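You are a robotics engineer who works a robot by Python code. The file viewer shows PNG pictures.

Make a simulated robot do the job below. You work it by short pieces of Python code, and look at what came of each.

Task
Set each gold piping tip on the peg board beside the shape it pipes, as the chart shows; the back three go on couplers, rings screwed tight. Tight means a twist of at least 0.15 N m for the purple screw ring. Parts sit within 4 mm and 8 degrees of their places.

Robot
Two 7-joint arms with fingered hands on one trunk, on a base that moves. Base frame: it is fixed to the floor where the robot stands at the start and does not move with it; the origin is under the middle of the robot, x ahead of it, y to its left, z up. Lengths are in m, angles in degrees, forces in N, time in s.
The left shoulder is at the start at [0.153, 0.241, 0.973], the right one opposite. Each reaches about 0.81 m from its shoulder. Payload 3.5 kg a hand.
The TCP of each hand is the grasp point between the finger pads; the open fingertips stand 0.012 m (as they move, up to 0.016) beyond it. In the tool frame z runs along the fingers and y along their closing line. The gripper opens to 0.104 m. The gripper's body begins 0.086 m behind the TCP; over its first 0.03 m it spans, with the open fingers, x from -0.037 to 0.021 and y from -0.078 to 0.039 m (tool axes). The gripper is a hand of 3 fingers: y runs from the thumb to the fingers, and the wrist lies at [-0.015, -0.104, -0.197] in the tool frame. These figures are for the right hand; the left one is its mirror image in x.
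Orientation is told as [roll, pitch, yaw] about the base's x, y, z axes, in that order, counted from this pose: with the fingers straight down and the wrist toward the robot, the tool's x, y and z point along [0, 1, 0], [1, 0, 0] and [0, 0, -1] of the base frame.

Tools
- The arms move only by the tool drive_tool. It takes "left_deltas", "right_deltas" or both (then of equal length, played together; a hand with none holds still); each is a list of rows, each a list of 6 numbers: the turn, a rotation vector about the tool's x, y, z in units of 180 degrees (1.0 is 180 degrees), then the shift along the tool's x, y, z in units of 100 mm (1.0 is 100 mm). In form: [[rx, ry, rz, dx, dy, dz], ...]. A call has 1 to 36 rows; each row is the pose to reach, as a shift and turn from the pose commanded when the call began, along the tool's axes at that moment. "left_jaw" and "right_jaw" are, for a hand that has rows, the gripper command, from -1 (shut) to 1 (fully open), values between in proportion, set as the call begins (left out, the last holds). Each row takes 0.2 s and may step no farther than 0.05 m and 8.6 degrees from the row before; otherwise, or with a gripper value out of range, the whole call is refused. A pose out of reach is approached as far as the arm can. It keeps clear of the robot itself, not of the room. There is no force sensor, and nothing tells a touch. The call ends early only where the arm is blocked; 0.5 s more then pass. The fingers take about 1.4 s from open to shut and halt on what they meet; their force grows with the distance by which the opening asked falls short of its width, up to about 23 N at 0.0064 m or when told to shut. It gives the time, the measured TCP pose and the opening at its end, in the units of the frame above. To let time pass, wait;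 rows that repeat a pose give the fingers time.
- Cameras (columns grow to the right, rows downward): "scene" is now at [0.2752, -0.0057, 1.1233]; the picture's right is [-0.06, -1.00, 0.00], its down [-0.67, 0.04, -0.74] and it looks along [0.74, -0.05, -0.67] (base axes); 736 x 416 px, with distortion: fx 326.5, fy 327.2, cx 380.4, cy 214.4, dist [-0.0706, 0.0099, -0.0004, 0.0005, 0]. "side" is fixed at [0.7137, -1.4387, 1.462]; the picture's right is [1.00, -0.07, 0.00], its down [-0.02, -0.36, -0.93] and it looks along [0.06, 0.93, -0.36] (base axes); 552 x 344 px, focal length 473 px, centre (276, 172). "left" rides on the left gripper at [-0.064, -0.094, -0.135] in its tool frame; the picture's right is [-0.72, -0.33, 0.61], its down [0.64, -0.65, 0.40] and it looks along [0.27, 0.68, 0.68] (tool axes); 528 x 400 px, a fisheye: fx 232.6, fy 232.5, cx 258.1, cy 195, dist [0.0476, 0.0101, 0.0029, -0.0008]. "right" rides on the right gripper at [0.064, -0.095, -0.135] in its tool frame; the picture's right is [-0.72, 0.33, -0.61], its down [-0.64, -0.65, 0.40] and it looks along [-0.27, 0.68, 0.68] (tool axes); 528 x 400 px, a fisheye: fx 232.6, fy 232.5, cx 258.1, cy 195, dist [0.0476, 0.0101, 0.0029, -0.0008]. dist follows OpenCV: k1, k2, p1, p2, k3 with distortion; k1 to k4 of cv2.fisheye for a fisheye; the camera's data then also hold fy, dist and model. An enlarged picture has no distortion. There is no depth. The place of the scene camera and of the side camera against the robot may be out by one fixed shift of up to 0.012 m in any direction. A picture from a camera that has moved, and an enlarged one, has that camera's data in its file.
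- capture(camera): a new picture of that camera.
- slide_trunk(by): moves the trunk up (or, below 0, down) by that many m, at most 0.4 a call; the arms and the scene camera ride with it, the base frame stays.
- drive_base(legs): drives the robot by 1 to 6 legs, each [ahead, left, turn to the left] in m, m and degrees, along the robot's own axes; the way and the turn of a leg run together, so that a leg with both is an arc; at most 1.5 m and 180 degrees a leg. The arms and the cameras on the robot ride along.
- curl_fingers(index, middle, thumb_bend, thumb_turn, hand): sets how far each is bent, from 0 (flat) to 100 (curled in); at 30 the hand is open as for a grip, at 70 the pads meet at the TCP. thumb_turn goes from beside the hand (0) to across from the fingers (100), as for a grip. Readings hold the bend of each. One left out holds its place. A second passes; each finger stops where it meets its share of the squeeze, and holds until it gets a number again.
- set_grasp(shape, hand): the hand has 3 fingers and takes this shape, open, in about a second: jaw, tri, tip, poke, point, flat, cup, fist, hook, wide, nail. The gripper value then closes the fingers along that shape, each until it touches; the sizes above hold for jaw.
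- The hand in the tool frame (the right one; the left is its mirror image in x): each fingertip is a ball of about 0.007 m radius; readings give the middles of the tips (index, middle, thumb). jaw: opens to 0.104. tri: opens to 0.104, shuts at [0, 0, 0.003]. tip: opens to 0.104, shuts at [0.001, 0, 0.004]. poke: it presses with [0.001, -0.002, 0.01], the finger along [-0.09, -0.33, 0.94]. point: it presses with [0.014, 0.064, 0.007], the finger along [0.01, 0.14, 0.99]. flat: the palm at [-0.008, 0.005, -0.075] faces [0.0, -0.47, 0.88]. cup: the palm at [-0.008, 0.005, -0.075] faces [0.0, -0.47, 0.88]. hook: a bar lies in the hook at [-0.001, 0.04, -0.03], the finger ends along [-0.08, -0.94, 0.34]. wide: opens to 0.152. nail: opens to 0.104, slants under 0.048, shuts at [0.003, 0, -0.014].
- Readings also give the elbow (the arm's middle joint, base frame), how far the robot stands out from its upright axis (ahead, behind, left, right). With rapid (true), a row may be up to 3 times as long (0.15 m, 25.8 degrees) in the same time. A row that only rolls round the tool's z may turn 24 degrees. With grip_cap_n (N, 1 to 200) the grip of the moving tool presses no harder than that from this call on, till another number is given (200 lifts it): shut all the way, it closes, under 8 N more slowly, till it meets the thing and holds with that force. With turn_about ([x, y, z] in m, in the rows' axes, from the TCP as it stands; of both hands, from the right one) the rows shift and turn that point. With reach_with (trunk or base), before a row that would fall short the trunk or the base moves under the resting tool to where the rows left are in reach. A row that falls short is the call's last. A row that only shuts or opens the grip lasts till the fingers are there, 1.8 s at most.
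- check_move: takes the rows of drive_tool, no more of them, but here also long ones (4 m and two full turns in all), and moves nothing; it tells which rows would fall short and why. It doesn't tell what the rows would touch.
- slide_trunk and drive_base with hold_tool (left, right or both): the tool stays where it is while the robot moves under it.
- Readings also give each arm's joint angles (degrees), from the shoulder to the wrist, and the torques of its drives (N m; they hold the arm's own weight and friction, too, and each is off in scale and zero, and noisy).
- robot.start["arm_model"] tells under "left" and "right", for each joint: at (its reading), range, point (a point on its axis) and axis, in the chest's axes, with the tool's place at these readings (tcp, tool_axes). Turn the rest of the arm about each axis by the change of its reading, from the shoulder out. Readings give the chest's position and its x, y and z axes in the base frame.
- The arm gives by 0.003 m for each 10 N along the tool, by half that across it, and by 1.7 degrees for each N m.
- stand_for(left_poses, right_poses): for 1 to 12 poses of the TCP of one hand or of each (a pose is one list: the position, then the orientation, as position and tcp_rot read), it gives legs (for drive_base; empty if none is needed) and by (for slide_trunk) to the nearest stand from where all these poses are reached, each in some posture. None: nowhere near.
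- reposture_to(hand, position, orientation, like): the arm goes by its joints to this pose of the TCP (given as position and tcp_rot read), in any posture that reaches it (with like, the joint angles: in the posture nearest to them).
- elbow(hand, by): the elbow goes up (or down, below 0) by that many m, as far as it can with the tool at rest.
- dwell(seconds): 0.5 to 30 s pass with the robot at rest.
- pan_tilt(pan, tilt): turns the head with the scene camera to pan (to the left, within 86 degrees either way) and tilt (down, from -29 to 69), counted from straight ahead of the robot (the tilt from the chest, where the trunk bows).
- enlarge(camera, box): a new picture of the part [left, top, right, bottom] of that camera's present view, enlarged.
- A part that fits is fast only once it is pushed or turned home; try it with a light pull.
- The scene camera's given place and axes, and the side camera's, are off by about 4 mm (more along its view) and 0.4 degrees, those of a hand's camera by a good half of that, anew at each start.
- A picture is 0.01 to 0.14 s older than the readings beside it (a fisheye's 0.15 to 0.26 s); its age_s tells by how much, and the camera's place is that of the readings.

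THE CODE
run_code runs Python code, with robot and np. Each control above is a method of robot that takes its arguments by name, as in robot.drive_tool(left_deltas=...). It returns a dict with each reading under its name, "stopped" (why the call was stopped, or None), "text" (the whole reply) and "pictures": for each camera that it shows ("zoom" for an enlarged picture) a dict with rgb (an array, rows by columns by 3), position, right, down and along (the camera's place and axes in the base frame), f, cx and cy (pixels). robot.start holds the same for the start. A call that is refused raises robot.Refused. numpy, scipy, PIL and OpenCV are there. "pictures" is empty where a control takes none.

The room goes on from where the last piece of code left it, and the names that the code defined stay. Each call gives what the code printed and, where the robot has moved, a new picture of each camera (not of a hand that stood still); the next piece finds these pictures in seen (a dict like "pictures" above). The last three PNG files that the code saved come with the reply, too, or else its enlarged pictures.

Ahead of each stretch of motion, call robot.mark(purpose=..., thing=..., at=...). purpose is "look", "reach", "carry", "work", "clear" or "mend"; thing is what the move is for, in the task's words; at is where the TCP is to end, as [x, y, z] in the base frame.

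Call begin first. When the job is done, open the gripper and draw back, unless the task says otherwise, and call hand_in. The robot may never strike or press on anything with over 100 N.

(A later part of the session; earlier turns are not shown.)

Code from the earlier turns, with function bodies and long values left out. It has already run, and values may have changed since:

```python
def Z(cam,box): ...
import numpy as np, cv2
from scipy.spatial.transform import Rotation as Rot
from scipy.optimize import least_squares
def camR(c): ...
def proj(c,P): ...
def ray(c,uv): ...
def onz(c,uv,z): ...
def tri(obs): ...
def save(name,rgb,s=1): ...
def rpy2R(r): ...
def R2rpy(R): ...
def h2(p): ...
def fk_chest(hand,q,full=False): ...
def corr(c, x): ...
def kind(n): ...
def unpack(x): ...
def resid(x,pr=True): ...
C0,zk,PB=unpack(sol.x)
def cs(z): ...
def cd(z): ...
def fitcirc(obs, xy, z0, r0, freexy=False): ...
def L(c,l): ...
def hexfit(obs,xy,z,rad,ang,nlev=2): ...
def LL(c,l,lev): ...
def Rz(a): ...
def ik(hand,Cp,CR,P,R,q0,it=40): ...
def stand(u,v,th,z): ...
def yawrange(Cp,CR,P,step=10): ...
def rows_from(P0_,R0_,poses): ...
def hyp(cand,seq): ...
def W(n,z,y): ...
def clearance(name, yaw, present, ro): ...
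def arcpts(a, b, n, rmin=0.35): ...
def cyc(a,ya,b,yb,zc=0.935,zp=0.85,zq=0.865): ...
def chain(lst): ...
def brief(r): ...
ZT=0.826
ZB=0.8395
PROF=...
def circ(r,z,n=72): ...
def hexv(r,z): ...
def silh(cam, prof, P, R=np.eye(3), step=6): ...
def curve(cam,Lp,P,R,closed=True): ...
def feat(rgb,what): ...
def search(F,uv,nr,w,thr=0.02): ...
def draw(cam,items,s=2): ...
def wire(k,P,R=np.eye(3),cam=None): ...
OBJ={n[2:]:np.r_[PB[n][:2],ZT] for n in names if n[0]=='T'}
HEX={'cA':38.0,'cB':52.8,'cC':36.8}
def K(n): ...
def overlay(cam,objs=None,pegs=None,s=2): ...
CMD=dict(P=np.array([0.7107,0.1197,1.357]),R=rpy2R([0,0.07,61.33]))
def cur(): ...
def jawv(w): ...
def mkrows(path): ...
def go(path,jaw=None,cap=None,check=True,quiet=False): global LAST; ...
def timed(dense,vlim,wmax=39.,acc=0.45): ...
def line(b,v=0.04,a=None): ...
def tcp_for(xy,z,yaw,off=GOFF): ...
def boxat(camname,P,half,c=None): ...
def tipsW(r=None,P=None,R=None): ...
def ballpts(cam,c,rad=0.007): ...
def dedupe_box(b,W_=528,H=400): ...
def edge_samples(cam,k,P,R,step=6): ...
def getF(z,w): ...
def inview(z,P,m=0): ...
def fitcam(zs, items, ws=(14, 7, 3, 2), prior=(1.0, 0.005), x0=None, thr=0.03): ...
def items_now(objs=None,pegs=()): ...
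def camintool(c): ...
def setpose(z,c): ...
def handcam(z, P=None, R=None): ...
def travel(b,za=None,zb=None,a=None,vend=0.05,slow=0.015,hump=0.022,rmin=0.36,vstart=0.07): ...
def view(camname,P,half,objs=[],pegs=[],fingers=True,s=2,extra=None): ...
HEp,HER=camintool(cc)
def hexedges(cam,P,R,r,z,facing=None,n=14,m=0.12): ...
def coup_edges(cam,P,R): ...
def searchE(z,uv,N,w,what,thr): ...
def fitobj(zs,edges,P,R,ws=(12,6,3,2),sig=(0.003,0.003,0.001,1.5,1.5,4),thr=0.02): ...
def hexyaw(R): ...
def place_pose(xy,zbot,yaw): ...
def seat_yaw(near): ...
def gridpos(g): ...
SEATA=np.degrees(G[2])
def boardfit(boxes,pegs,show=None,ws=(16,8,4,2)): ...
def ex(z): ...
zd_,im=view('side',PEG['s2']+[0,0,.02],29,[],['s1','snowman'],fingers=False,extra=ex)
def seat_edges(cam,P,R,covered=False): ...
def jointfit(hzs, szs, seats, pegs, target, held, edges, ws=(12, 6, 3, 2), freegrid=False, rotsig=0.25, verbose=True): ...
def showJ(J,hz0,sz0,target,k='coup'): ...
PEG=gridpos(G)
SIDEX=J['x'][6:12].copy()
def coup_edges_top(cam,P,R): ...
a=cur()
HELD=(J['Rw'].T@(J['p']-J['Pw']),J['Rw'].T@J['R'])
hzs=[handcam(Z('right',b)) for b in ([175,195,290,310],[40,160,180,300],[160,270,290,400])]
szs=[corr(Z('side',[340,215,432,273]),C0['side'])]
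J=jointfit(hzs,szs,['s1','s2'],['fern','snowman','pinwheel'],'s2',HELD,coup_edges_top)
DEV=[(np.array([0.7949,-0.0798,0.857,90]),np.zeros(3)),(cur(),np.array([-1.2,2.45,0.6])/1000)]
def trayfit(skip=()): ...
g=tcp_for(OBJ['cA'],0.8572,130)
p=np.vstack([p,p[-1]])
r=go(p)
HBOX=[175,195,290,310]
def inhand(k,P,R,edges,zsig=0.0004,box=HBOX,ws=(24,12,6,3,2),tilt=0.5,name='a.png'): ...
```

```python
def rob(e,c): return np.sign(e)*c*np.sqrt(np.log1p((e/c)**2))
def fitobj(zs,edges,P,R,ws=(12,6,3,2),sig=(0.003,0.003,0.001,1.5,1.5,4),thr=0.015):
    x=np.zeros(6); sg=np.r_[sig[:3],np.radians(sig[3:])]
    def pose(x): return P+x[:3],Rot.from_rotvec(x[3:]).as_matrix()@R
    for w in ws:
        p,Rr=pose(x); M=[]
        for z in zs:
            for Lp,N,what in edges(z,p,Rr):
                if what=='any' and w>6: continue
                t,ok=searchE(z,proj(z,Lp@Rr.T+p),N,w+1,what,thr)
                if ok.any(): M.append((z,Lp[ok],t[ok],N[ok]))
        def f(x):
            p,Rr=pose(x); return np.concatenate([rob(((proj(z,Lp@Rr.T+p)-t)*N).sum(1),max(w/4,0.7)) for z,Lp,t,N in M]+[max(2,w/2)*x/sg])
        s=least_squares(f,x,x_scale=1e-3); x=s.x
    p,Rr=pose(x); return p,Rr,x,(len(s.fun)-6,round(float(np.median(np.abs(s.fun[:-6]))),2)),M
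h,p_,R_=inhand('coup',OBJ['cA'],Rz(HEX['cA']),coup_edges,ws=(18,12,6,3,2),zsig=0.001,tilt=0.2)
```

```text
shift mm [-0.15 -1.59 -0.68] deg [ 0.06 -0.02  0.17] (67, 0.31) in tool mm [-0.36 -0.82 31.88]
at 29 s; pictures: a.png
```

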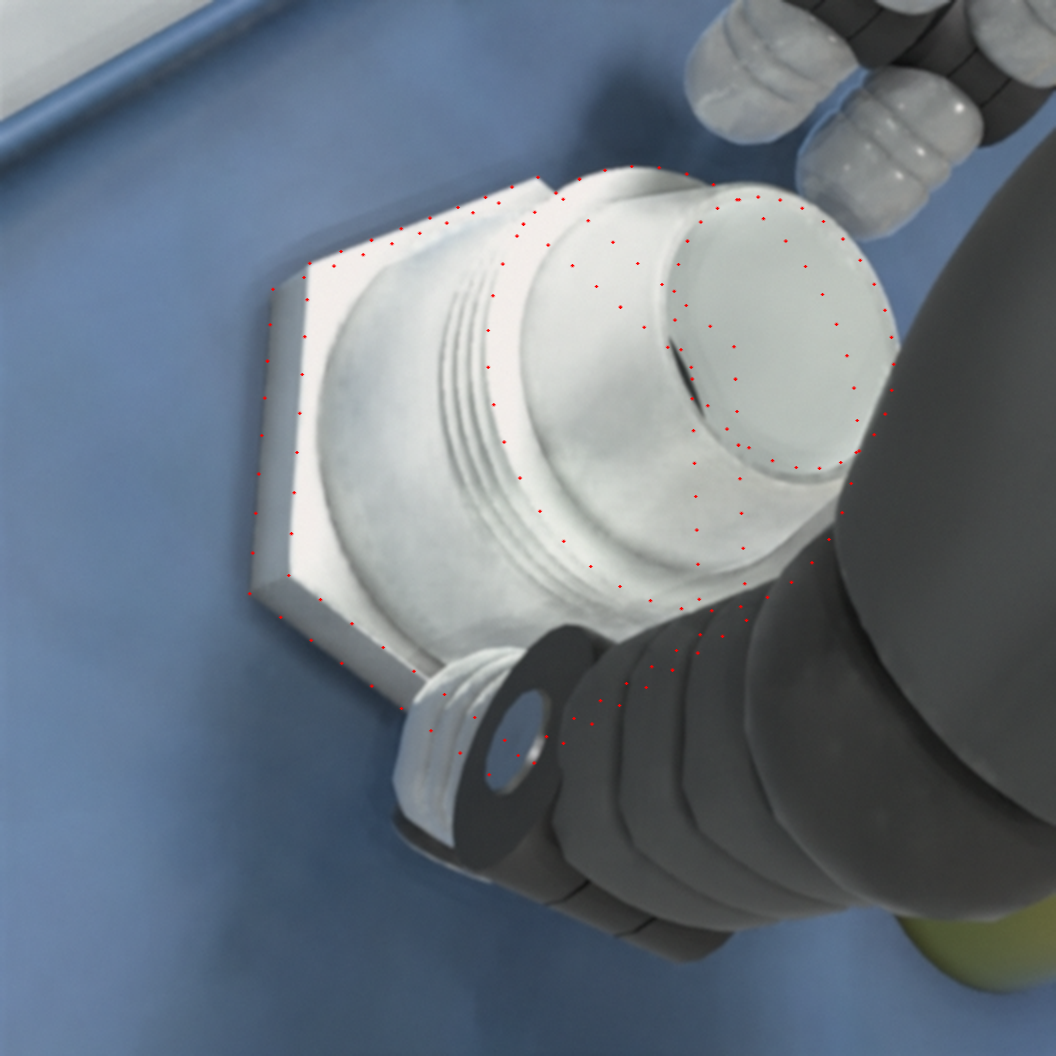

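```python
DEV.append((cur(),OBJ['cA']-p_))
r=go([cur()],jaw=-1,cap=12)
HELD,p_,R_=inhand('coup',p_,R_,coup_edges,ws=(10,6,3,2),zsig=0.0003,tilt=0.5,name=None)
assert 0.028<r['right_opening']<0.038
del OBJ['cA']
BD=np.array([-0.0011,0.0023,0.0007,0])
yw=seat_yaw(10); tgt=place_pose(PEG['s1'],ZB+0.0072+0.003,yw)-BD; print(tgt)
p=travel(tgt,za=0.905,zb=0.905,vend=0.03,hump=0.018); p=np.vstack([p,p[-1]]); print(len(p))
robot.mark(purpose='carry',thing='coupler to the dahlia seat',at=list(map(float,tgt[:3]-[0,0,.01])))
r=go(p)
def boardviews(target,seats,pegs):
    c0=handcam(robot.capture(camera='right')['pictures']['right']); boxes=[HBOX]; us=[]
    for n in sorted([n for n in seats+pegs if n!=target],key=lambda n:np.linalg.norm(PEG[n]-c0['position'])):
        u=proj(c0,PEG[n]+[0,0,.008])[0]
        if np.hypot(u[0]-258,u[1]-195)>235 or not(25<u[1]<375) or (u[0]>240 and 140<u[1]<310): continue
        if any(np.abs(u-v).max()<35 for v in us): continue
        us.append(u); boxes.append(dedupe_box([u[0]-62,u[1]-62,u[0]+62,u[1]+62]))
        if len(boxes)==5: break
    hzs=[handcam(Z('right',b)) for b in boxes]
    u=proj(corr(seen['side'],C0['side']),PEG[target]+[0,0,.012])[0]
    szs=[corr(Z('side',[int(u[0]-46),int(u[1]-29),int(u[0]+46),int(u[1]+29)]),C0['side'])]
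    return hzs,szs
hzs,szs=boardviews('s1',['s0','s1'],['holly','fern','lily','bell','snowman'])
J=jointfit(hzs,szs,['s0','s1'],['holly','fern','lily','bell','snowman'],'s1',HELD,coup_edges,ws=(14,10,6,3,2)); showJ(J,hzs[0],szs[0],'s1')
```

```text
t 30.6 n 1 stop None cmd [  0.6636  -0.1199   0.8572 130.    ] err mm [ 2.9 -0.1 -0.5] deg [-0.22 -0.05 -0.3 ] open 0.0324 elbow [0.7905, -0.4006, 1.2364] q [  75   96 -119  131   89  -22  -51]
shift mm [ 0.88 -0.37  0.02] deg [ 0.36  0.2  -0.45] (89, 0.27) in tool mm [-0.8  -1.66 31.86]
[ 1.0215 -0.3349  0.8809  9.7297]
25
t 35.8 n 25 stop None cmd [ 1.0215 -0.3349  0.8809  9.7297] err mm [ 1.7 -2.4 -0.6] deg [-0.36  0.34 -0.03] open 0.031 elbow [0.7201, -0.479, 1.2311] q [  96  117 -123   91   54  -28   53]
Traceback (most recent call last):
  File "code36", line 25, in <module>
    J=jointfit(hzs,szs,['s0','s1'],['holly','fern','lily','bell','snowman'],'s1',HELD,coup_edges,ws=(14,10,6,3,2)); showJ(J,hzs[0],szs[0],'s1')
  File "code29", line 25, in jointfit
    E=seat_edges(c,pg[n],Rs,n==target) if n in seats else [(*silh(c,PROF['peg'],pg[n],Rs,7),'dark')]
      ~~~~~~~~~~^^^^^^^^^^^^^^^^^^^^^^
  File "code29", line 4, in seat_edges
    Lp,N=hexedges(cam,P,R,SEATR,0,'front'); E.append((Lp,N,'dark'))
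         ~~~~~~~~^^^^^^^^^^^^^^^^^^^^^^^^^
  File "code27", line 14, in hexedges
    return np.vstack(Lp),np.vstack(N)
           ~~~~~~~~~^^^^
ValueError: need at least one array to concatenate
at 36 s; pictures: scene, right, side, 123_zoom.png, 124_zoom.png, 125_zoom.png
```

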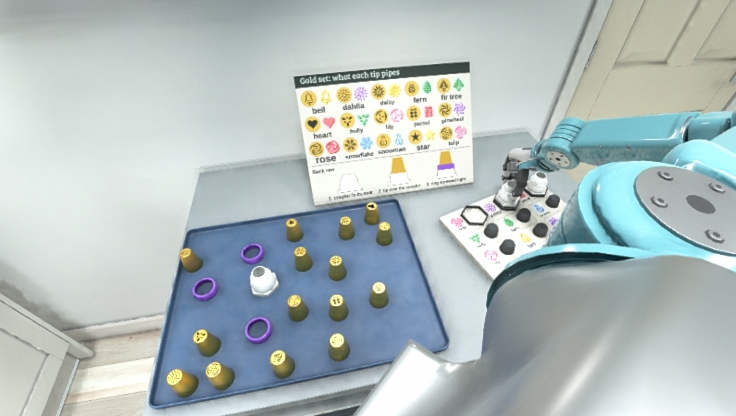

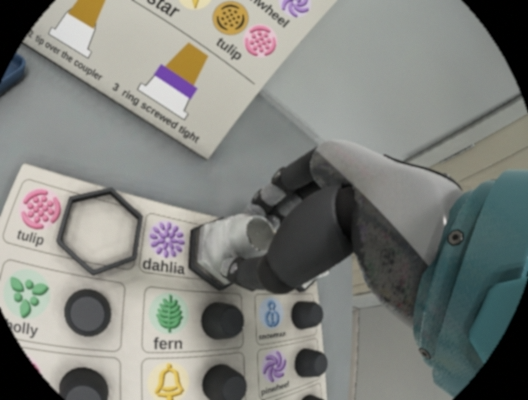

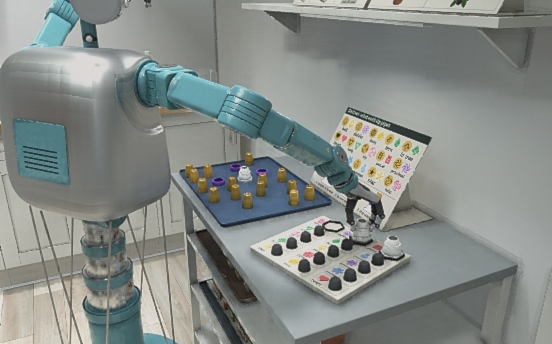

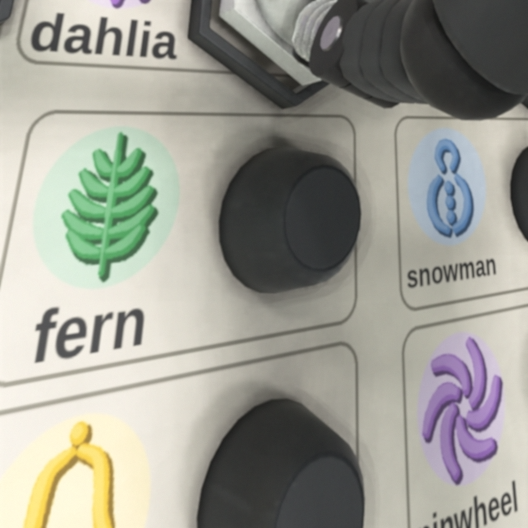

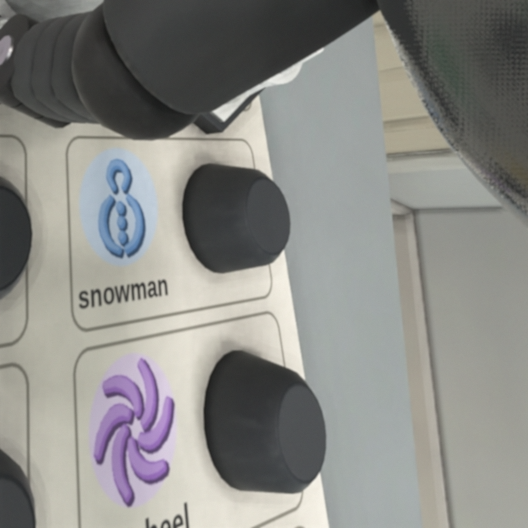

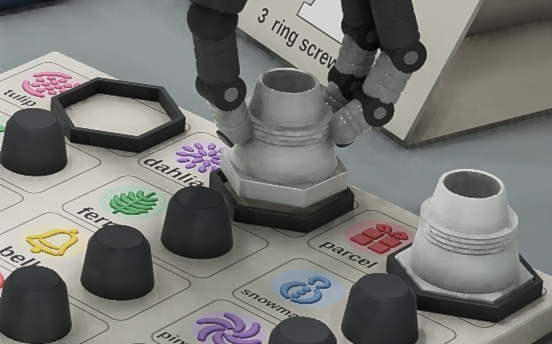

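```python
_hexedges=hexedges
def hexedges(cam,P,R,r,z,facing=None,n=14,m=0.12):
    try: return _hexedges(cam,P,R,r,z,facing,n,m)
    except ValueError: return np.zeros((0,3)),np.zeros((0,2))
def jointfit(hzs,szs,seats,pegs,target,held,edges,ws=(12,6,3,2),rotsig=0.15,verbose=True,dev=np.zeros(3),hs=(.002,.002,.001,1.,1.,3.),covered=()):
    x=np.zeros(18); x[6:12]=SIDEX; x[3:6]=camR(hzs[0])@dev; x[12:15]=dev
    x0=x.copy(); P0_=CMD['P']+CMD['R']@held[0]; R0h=CMD['R']@held[1]; Rs=Rz(SEATA); pg=PEG; Rc=camR(hzs[0])
    def model(x): return P0_+x[12:15],Rot.from_rotvec(x[15:18]).as_matrix()@R0h
    def pri(x):
        d=x-x0; rel=d[12:15]-Rc.T@d[3:6]-np.cross(Rc.T@d[:3],P0_-hzs[0]['position'])
        return 3*np.r_[d[:3]/np.radians(rotsig),d[3:6]/.003,d[6:9]/np.radians(.03),d[9:12]/.001,rel/np.array(hs[:3]),d[15:18]/np.radians(hs[3:])]
    for w in ws:
        p,Rr=model(x); M=[]
        for ci,zl in enumerate((hzs,szs)):
            for zi,z in enumerate(zl):
                c=corr(z,x[6*ci:6*ci+6]); ww=w if ci==0 else min(w,5)
                for n in list(seats)+list(pegs):
                    if not inview(c,pg[n],-60): continue
                    E=seat_edges(c,pg[n],Rs,n==target or n in covered) if n in seats else [(*silh(c,PROF['peg'],pg[n],Rs,7),'dark')]
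                    for Lp,N,what in E:
                        if not len(Lp): continue
                        t,ok=searchE(z,proj(c,Lp@Rs.T+pg[n]),N,ww+1,what,0.03)
                        if ok.any(): M.append((ci,z,n,Lp[ok]@Rs.T+pg[n],t[ok],N[ok]))
                if zi==0:
                    for Lp,N,what in edges(c,p,Rr):
                        if not len(Lp) or (what=='any' and w>6): continue
                        t,ok=searchE(z,proj(c,Lp@Rr.T+p),N,min(ww,10)+1,what,0.015)
                        if ok.any(): M.append((ci,z,None,Lp[ok],t[ok],N[ok]))
        def f(x):
            p,Rr=model(x); out=[]; cc={}
            for ci,z,n,Lp,t,N in M:
                if id(z) not in cc: cc[id(z)]=corr(z,x[6*ci:6*ci+6])
                Wp=Lp@Rr.T+p if n is None else Lp
                out.append(rob(((proj(cc[id(z)],Wp)-t)*N).sum(1),max(w/4,0.8))*(0.5 if n in pegs else 1))
            return np.concatenate(out+[pri(x)])
        s=least_squares(f,x,x_scale=1e-3); x=s.x
    p,Rr=model(x); cc=corr(hzs[0],x[:6]); Rw=camR(cc).T@HER; Pw=cc['position']-Rw@HEp
    if verbose:
        print('hand true-cmd mm',np.round((Pw-CMD['P'])*1000,2),'deg',np.round(np.degrees(Rot.from_matrix(Rw@CMD['R'].T).as_rotvec()),2),'n',len(s.fun),'med',round(float(np.median(np.abs(s.fun))),2))
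        print('held - target mm',np.round((p-pg[target])*1000,2),'yaw',round((hexyaw(Rr)-SEATA+30)%60-30,2),'tilt',np.round(np.degrees(Rr[:2,2]),2))
    return dict(x=x,pg=pg,p=p,R=Rr,Pw=Pw,Rw=Rw)
PROF['peg']=[(0,0.0158),(0.0175,0.0132),(0.022,0.010)]
J=jointfit(hzs,szs,['s0','s1'],['holly','fern','lily','bell','snowman'],'s1',HELD,coup_edges,ws=(14,10,6,3,2),dev=BD[:3]); showJ(J,hzs[0],szs[0],'s1')
```

```text
hand true-cmd mm [-1.12  1.57  1.19] deg [-0.08 -0.02 -0.11] n 969 med 0.27
held - target mm [ 1.29 -0.12 10.98] yaw -2.55 tilt [-0.5   0.53]
at 36 s; pictures: a.png, b.png
```

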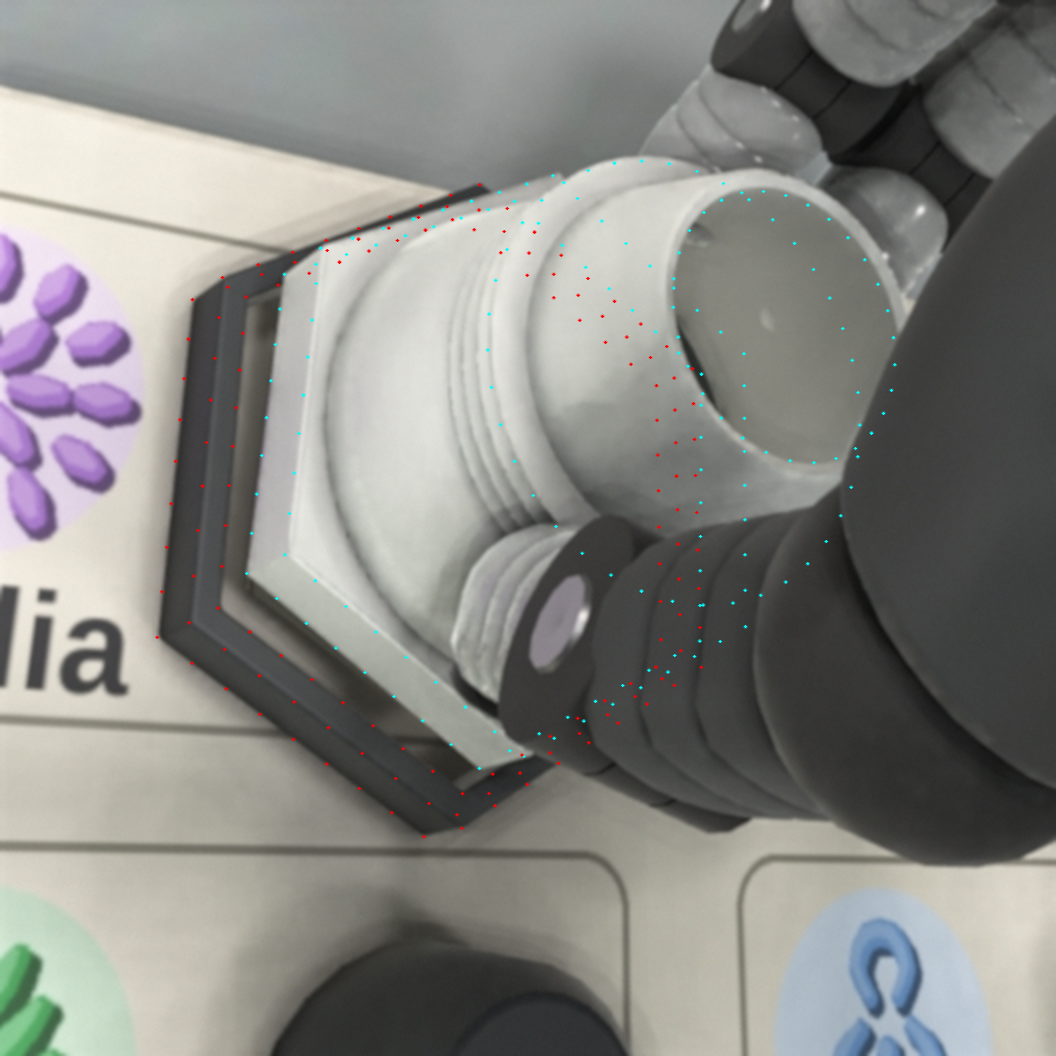

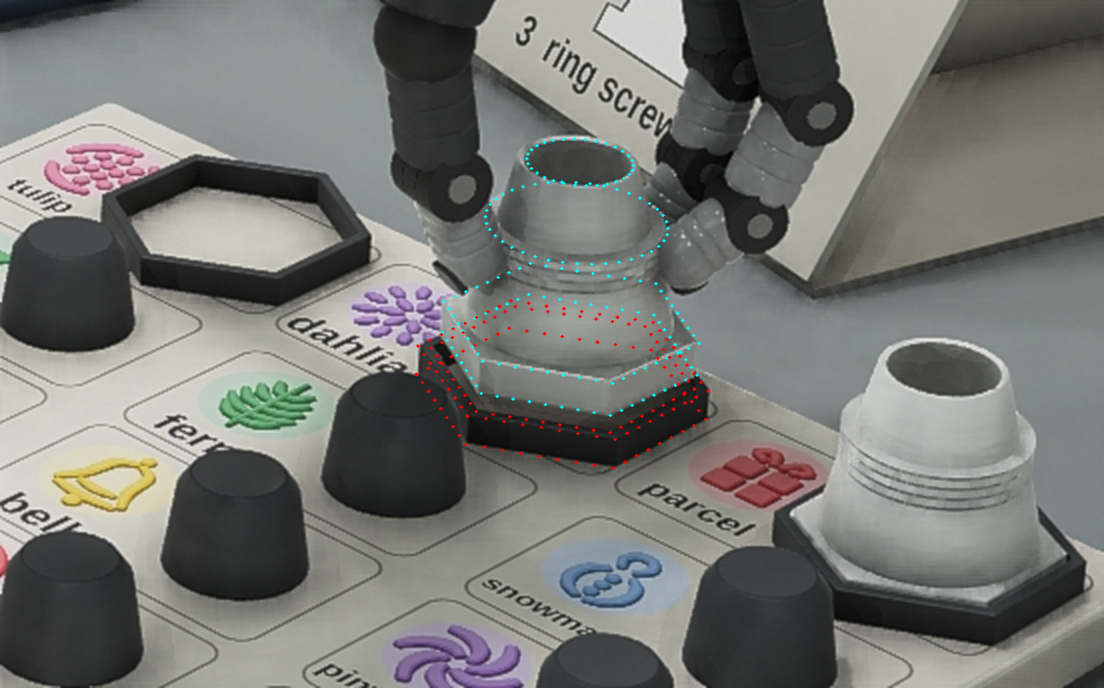

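```python
def insert_coupler(J,target,seats,pegs):
    global HELD
    DEV.append((cur(),J['Pw']-CMD['P']))
    HELD=(J['Rw'].T@(J['p']-J['Pw']),J['Rw'].T@J['R']); dev=J['Pw']-CMD['P']
    d=J['p']-PEG[target]; dy=-((hexyaw(J['R'])-SEATA+30)%60-30)*0.9
    a=cur(); zrest=a[2]-d[2]; b=a+[-d[0],-d[1],0,dy]
    def at(h): return np.r_[b[:2],zrest+h,b[3]]
    go([at(d[2]-0.0008),at(0.0088),at(0.007),at(0.005),at(0.0035),at(0.0035)])
    hzs,szs=boardviews(target,seats,pegs)
    J2=jointfit(hzs,szs,seats,pegs,target,HELD,coup_edges_top,ws=(10,6,3,2),dev=dev,hs=(.001,.001,.002,1,1,2)); showJ(J2,hzs[0],szs[0],target)
    d2=J2['p']-PEG[target]
    if d2[2]<0.0045 and np.abs(J2['R'][:2,2]).max()<0.03:
        a=cur(); go([a+[0,0,-d2[2]*0.6,0],a+[0,0,-d2[2]-0.0003,0]]); print('seated')
    return J2
J=insert_coupler(J,'s1',['s0','s1'],['holly','fern','lily','bell','snowman'])
```

```text
t 37.7 n 6 stop None cmd [ 1.0202 -0.3348  0.8734 12.0218] err mm [ 2.5 -0.7 -0.1] deg [-0.18 -0.14 -0.22] open 0.0305 elbow [0.7177, -0.4806, 1.2315] q [  96  116 -125   90   54  -25   52]
hand true-cmd mm [-1.53  2.18 -0.77] deg [-0.09  0.   -0.25] n 974 med 0.23
held - target mm [-0.38  0.15  2.89] yaw -0.15 tilt [-1.7   1.64]
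t 38.4 n 2 stop None cmd [ 1.0202 -0.3348  0.8702 12.0218] err mm [ 1.6 -1.8  0.1] deg [-0.18 -0.14 -0.22] open 0.0305 elbow [0.723, -0.4774, 1.2282] q [  96  116 -126   90   54  -24   53]
seated
at 38 s; pictures: scene, right, side, a.png, b.png
```

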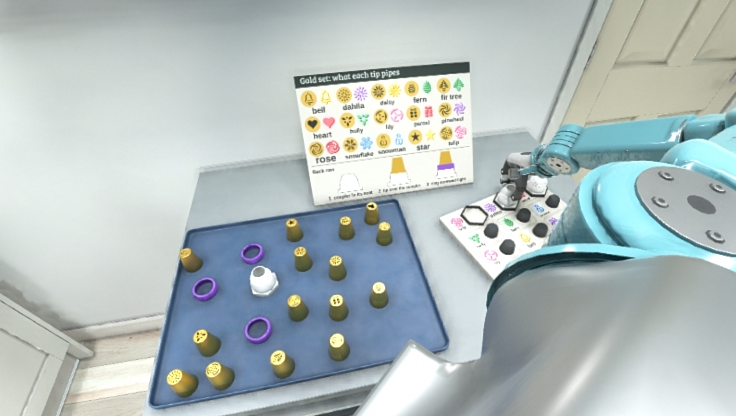

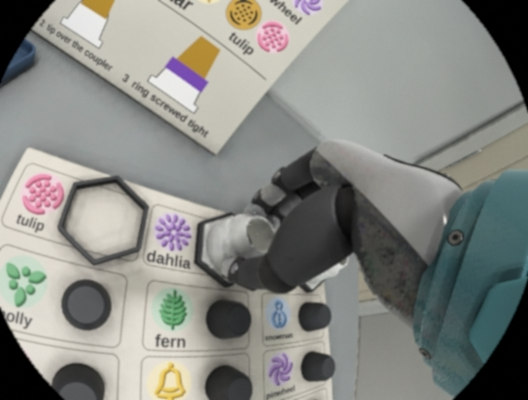

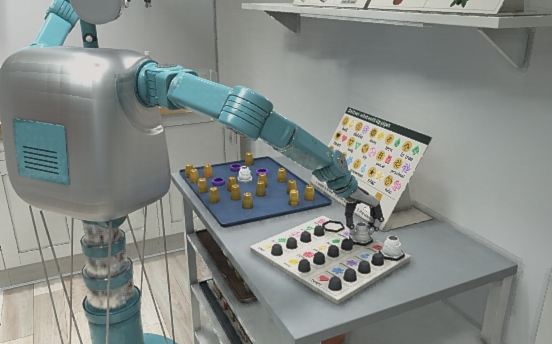

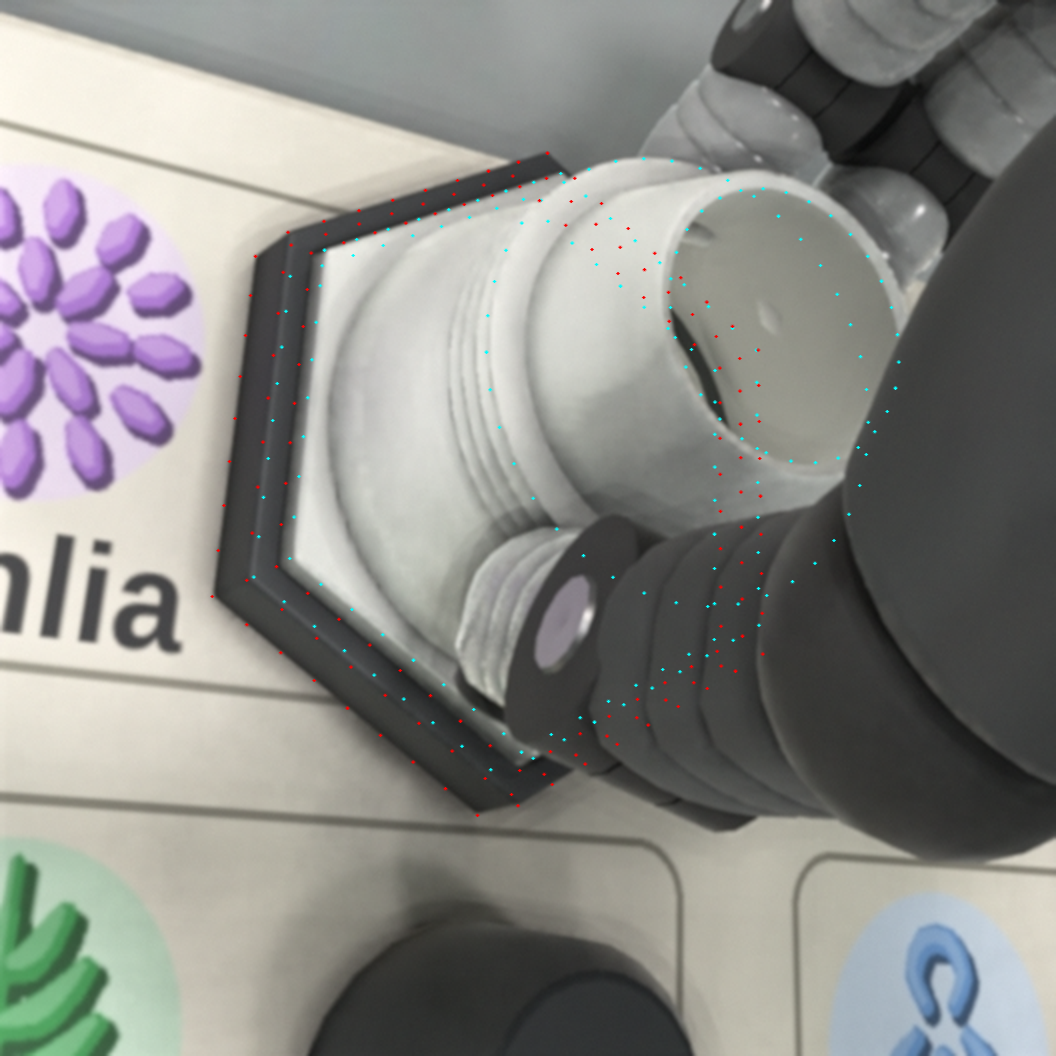

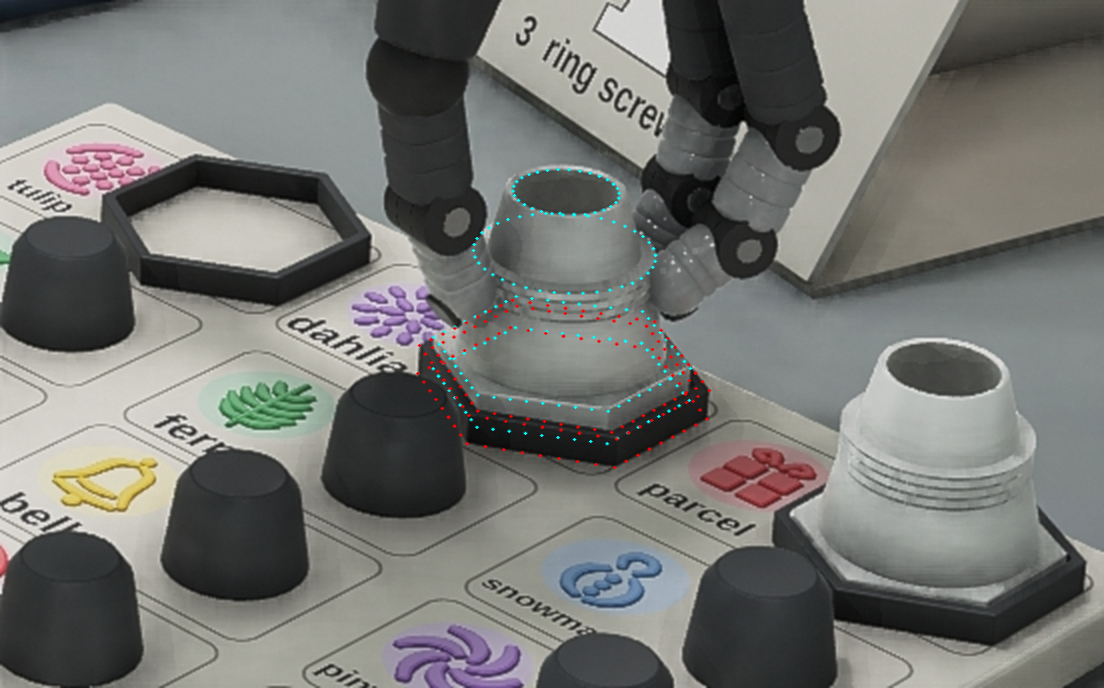

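```python
robot.mark(purpose='clear',thing='coupler in the dahlia seat',at=list(map(float,cur()[:3]+[0,0,0.04])))
r=go([cur()],jaw=jawv(0.056))
TD=np.array([0.0,0.0008,0.0003,0])
g=tcp_for(OBJ['cC'],0.8572,97)-TD
p=travel(g,za=0.903,zb=0.892,hump=0.015); p=np.vstack([p,p[-1]]); print(len(p))
robot.mark(purpose='reach',thing='coupler',at=list(map(float,g[:3])))
r=go(p)
Pw,Rw,cc=trayfit()
h,p_,R_=inhand('coup',OBJ['cC']-TD[:3],Rz(HEX['cC']),coup_edges,ws=(18,12,6,3,2),zsig=0.001,tilt=0.2)
save('b.png',Z('side',[318,212,410,270])['rgb'],2)
```

```text
t 39.7 n 1 stop None cmd [ 1.0202 -0.3348  0.8702 12.0218] err mm [ 2.8 -0.4 -1.1] deg [-0.2  -0.04 -0.22] open 0.0543 elbow [0.723, -0.4774, 1.2282] q [  96  116 -126   90   54  -24   53]
21
t 44.3 n 21 stop None cmd [ 0.7088  0.1582  0.8569 97.    ] err mm [ 0.6 -2.8 -2. ] deg [-0.1  -0.01 -0.1 ] open 0.0546 elbow [0.8147, -0.1666, 1.2075] q [  87   50 -118  100   49  -26   42]
hand true-cmd mm [-1.72 -3.11 -1.  ] deg [-0.39 -0.23 -0.32] 528 0.71 5
shift mm [1.38 4.31 0.48] deg [ 0.1  -0.01 -0.32] (104, 0.29) in tool mm [-3.39  4.41 30.72]
at 44 s; pictures: scene, right, side, a.png, b.png
```

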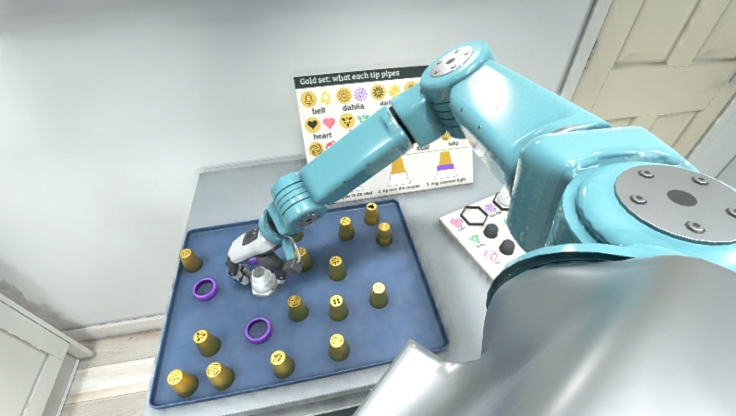

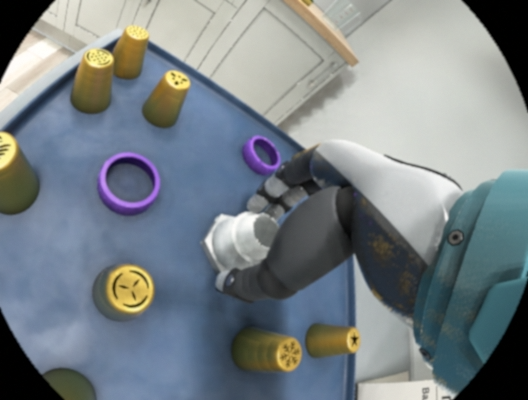

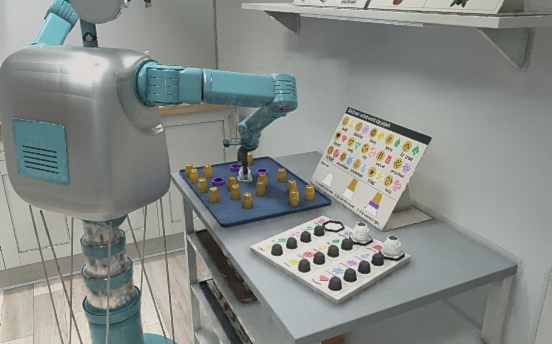

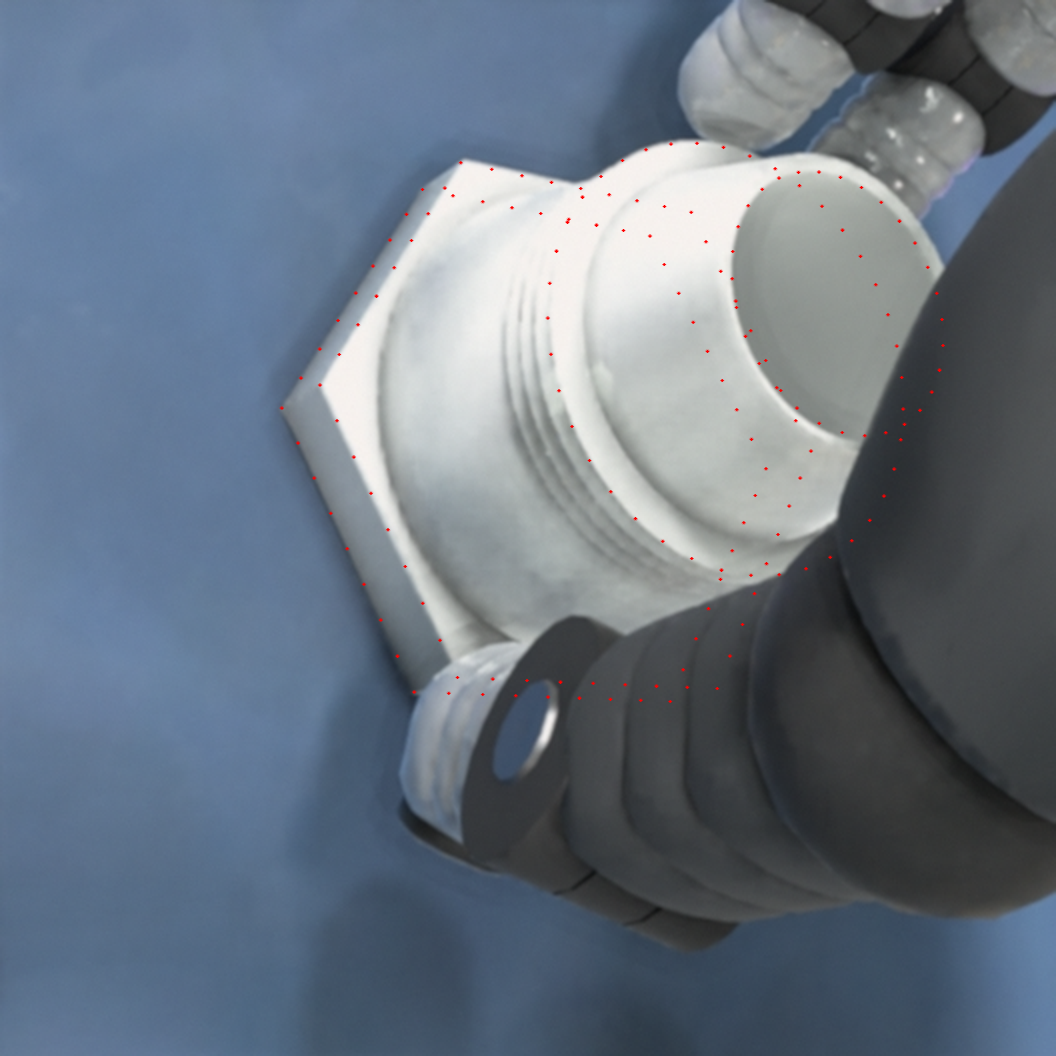

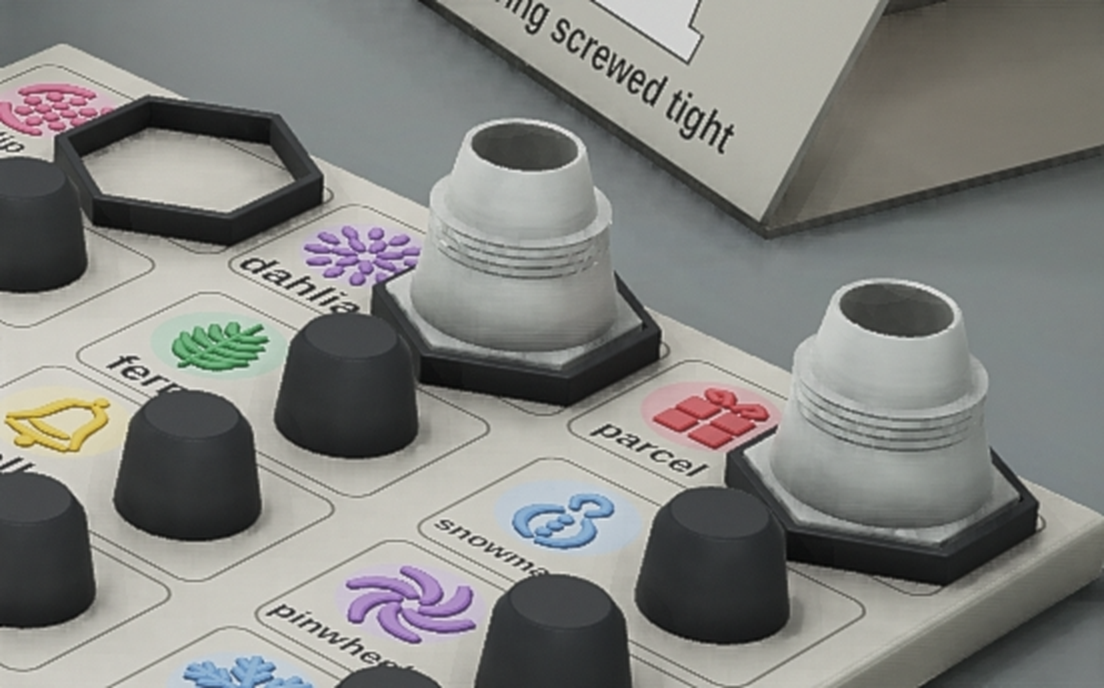

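```python
DEV.append((cur(),(OBJ['cC']-p_+(Pw-CMD['P']))/2))
def devA(c):
    dx,dy=c[0]-0.85,c[1]+0.12; co,si=np.cos(np.radians(c[3])),np.sin(np.radians(c[3]))
    return np.array([[1,0,0, dx,-dy, co,-si, 0,0, dx,dy],[0,1,0, dy,dx, si,co, 0,0, -dy,dx],[0,0,1,0,0,0,0,dx,dy,0,0]])
def fitdev(verbose=True):
    global DV
    A=np.vstack([devA(c) for c,d in DEV]); b=np.concatenate([d for c,d in DEV])
    sg=np.array([.005,.005,.005,.015,.006,.002,.002,.005,.005,.002,.002])
    DV=np.linalg.lstsq(np.vstack([A/0.0006,np.diag(1/sg)]),np.r_[b/0.0006,np.zeros(len(sg))],rcond=None)[0]
    if verbose: print('DV',np.round(DV*1000,2),'\nres',np.round(((b-A@DV)*1000).reshape(-1,3),1).tolist())
def dev(c): return np.r_[devA(c)@DV,0]
def comp(c): c=np.array(c,float); return c-dev(c)
fitdev()
g=tcp_for(p_,0.8572+p_[2]-ZT,97)
r=go([g],quiet=True); r=go([cur()],jaw=-1,cap=12)
HELD,p_,R_=inhand('coup',p_,R_,coup_edges,ws=(14,10,6,3,2),zsig=0.0003,tilt=0.5,name=None)
assert 0.028<r['right_opening']<0.038
del OBJ['cC']
yw=seat_yaw(35); tgt=comp(place_pose(PEG['s0'],ZB+0.0072+0.003,yw)); print(tgt)
p=travel(tgt,za=0.915,zb=0.912,vend=0.03,hump=0.018); p=np.vstack([p,p[-1]]); print(len(p))
robot.mark(purpose='carry',thing='coupler to the tulip seat',at=list(map(float,tgt[:3]-[0,0,.01])))
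r=go(p)
pgs=['holly','fern','lily','bell']
hzs,szs=boardviews('s0',['s0'],pgs)
J=jointfit(hzs,szs,['s0'],pgs,'s0',HELD,coup_edges,ws=(14,10,6,3,2),dev=dev(cur())[:3]); showJ(J,hzs[0],szs[0],'s0'); print(dev(cur())*1000)
```

```text
DV [ -2.38  -0.17   0.26 -10.86   5.06   0.92  -1.88  -0.98  -3.05   1.51  -1.74] 
res [[0.3, -0.1, -0.2], [-0.1, -0.2, -0.3], [-0.1, 0.5, 0.2], [0.2, 0.2, 0.4], [-0.3, -0.4, -0.1]]
t 46.4 n 1 stop None cmd [ 0.7102  0.1626  0.8574 97.    ] err mm [ 2.5 -3.1 -1.2] deg [-0.1  -0.01 -0.1 ] open 0.0296 elbow [0.8152, -0.1661, 1.2056] q [  88   49 -118   99   50  -25   41]
shift mm [-1.49 -0.23  0.21] deg [ 0.31 -0.33 -1.65] (123, 0.29) in tool mm [ 0.01  0.25 30.99]
[ 0.959  -0.2562  0.8801 39.6199]
21
t 50.7 n 21 stop None cmd [ 0.959  -0.2562  0.8801 39.6199] err mm [ 0.5 -1.1 -0.5] deg [0.15 0.13 0.28] open 0.0288 elbow [0.7074, -0.4932, 1.2248] q [  97  119 -124  102   70  -22   16]
hand true-cmd mm [-1.23  1.2   2.77] deg [-0.06 -0.03 -0.02] n 737 med 0.2
held - target mm [-1.23  0.59 11.43] yaw -1.39 tilt [ 0.57 -0.21]
[-0.5735  1.016   0.5711  0.    ]
at 51 s; pictures: scene, right, side, a.png, b.png
```

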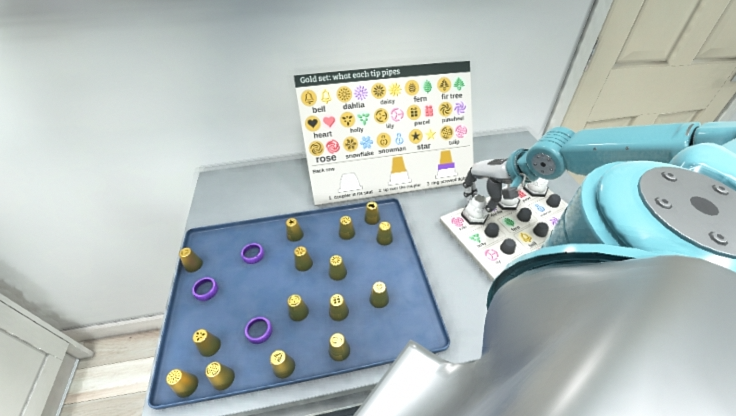

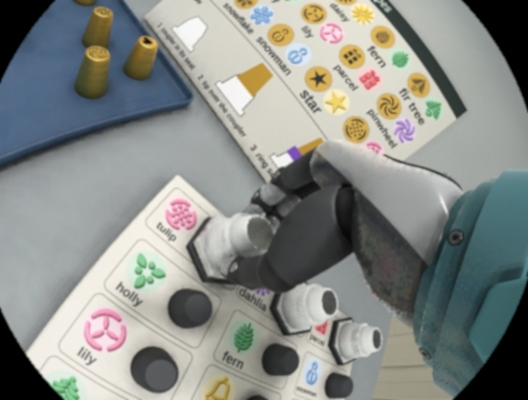

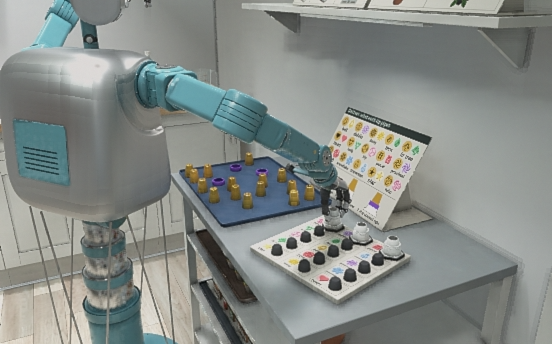

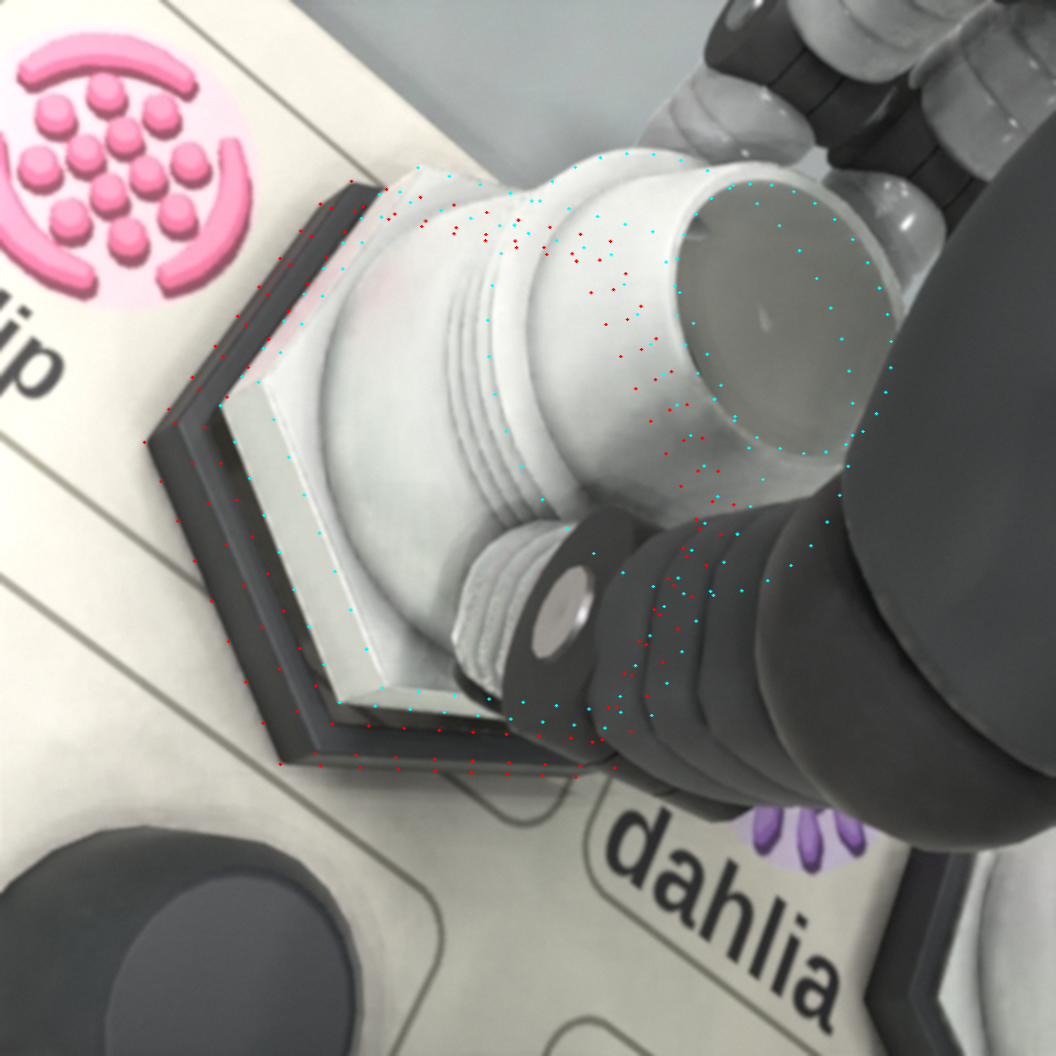

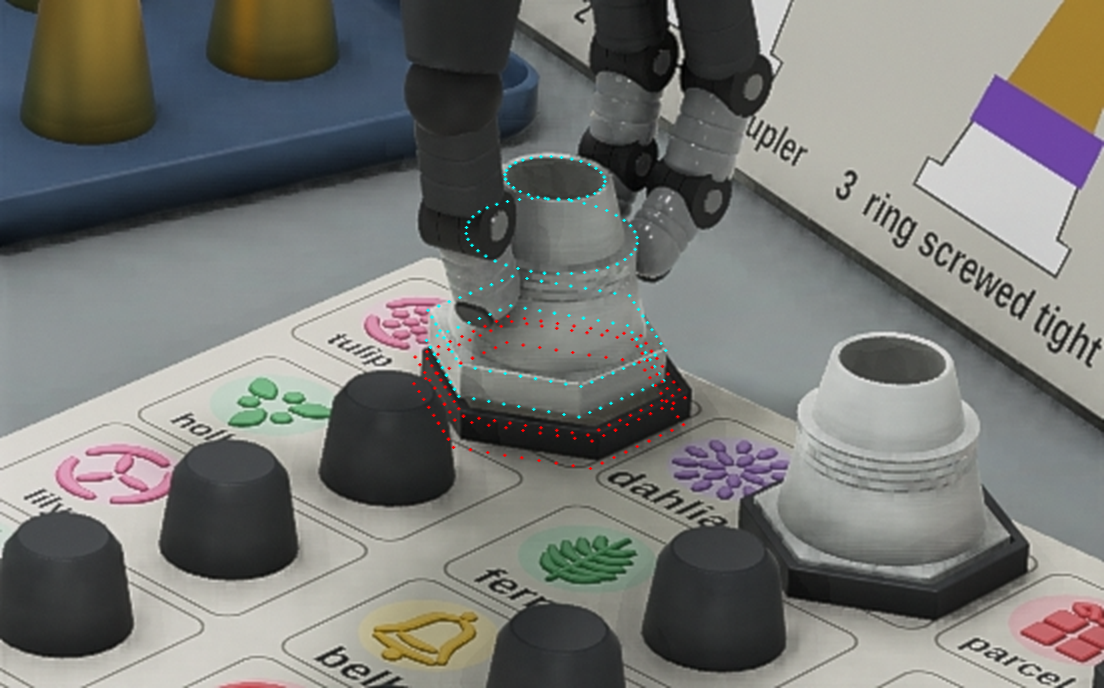

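```python
print(szs[0]['position'],szs[0]['along'],zd_['position'],zd_['along'],szs[0]['f'],szs[0]['cx'],szs[0]['cy'],J['x'][6:12],SIDEX)
zz=Z('side',[270,200,400,290]); print(zz['position'],zz['right'],zz['down'],zz['along'])
save('a.png',overlay(corr(corr(szs[0],np.zeros(6)),SIDEX),objs=[])); save('b.png',overlay(corr(corr(zz,C0['side']),SIDEX),objs=[]))
```

```text
[ 0.7179 -1.439   1.4612] [ 0.0616  0.9331 -0.3543] [ 0.7179 -1.439   1.4612] [ 0.0616  0.9331 -0.3543] 2802.8 -62.1 -130.5 [-0.0038  0.0008  0.0001  0.001  -0.0067  0.0023] [-0.0042  0.0004  0.0002 -0.0002 -0.0055  0.0023]
[ 0.7137 -1.4387  1.462 ] [ 0.9978 -0.0661  0.    ] [-0.0238 -0.3585 -0.9332] [ 0.0617  0.9312 -0.3593]
at 51 s; pictures: a.png, b.png
```

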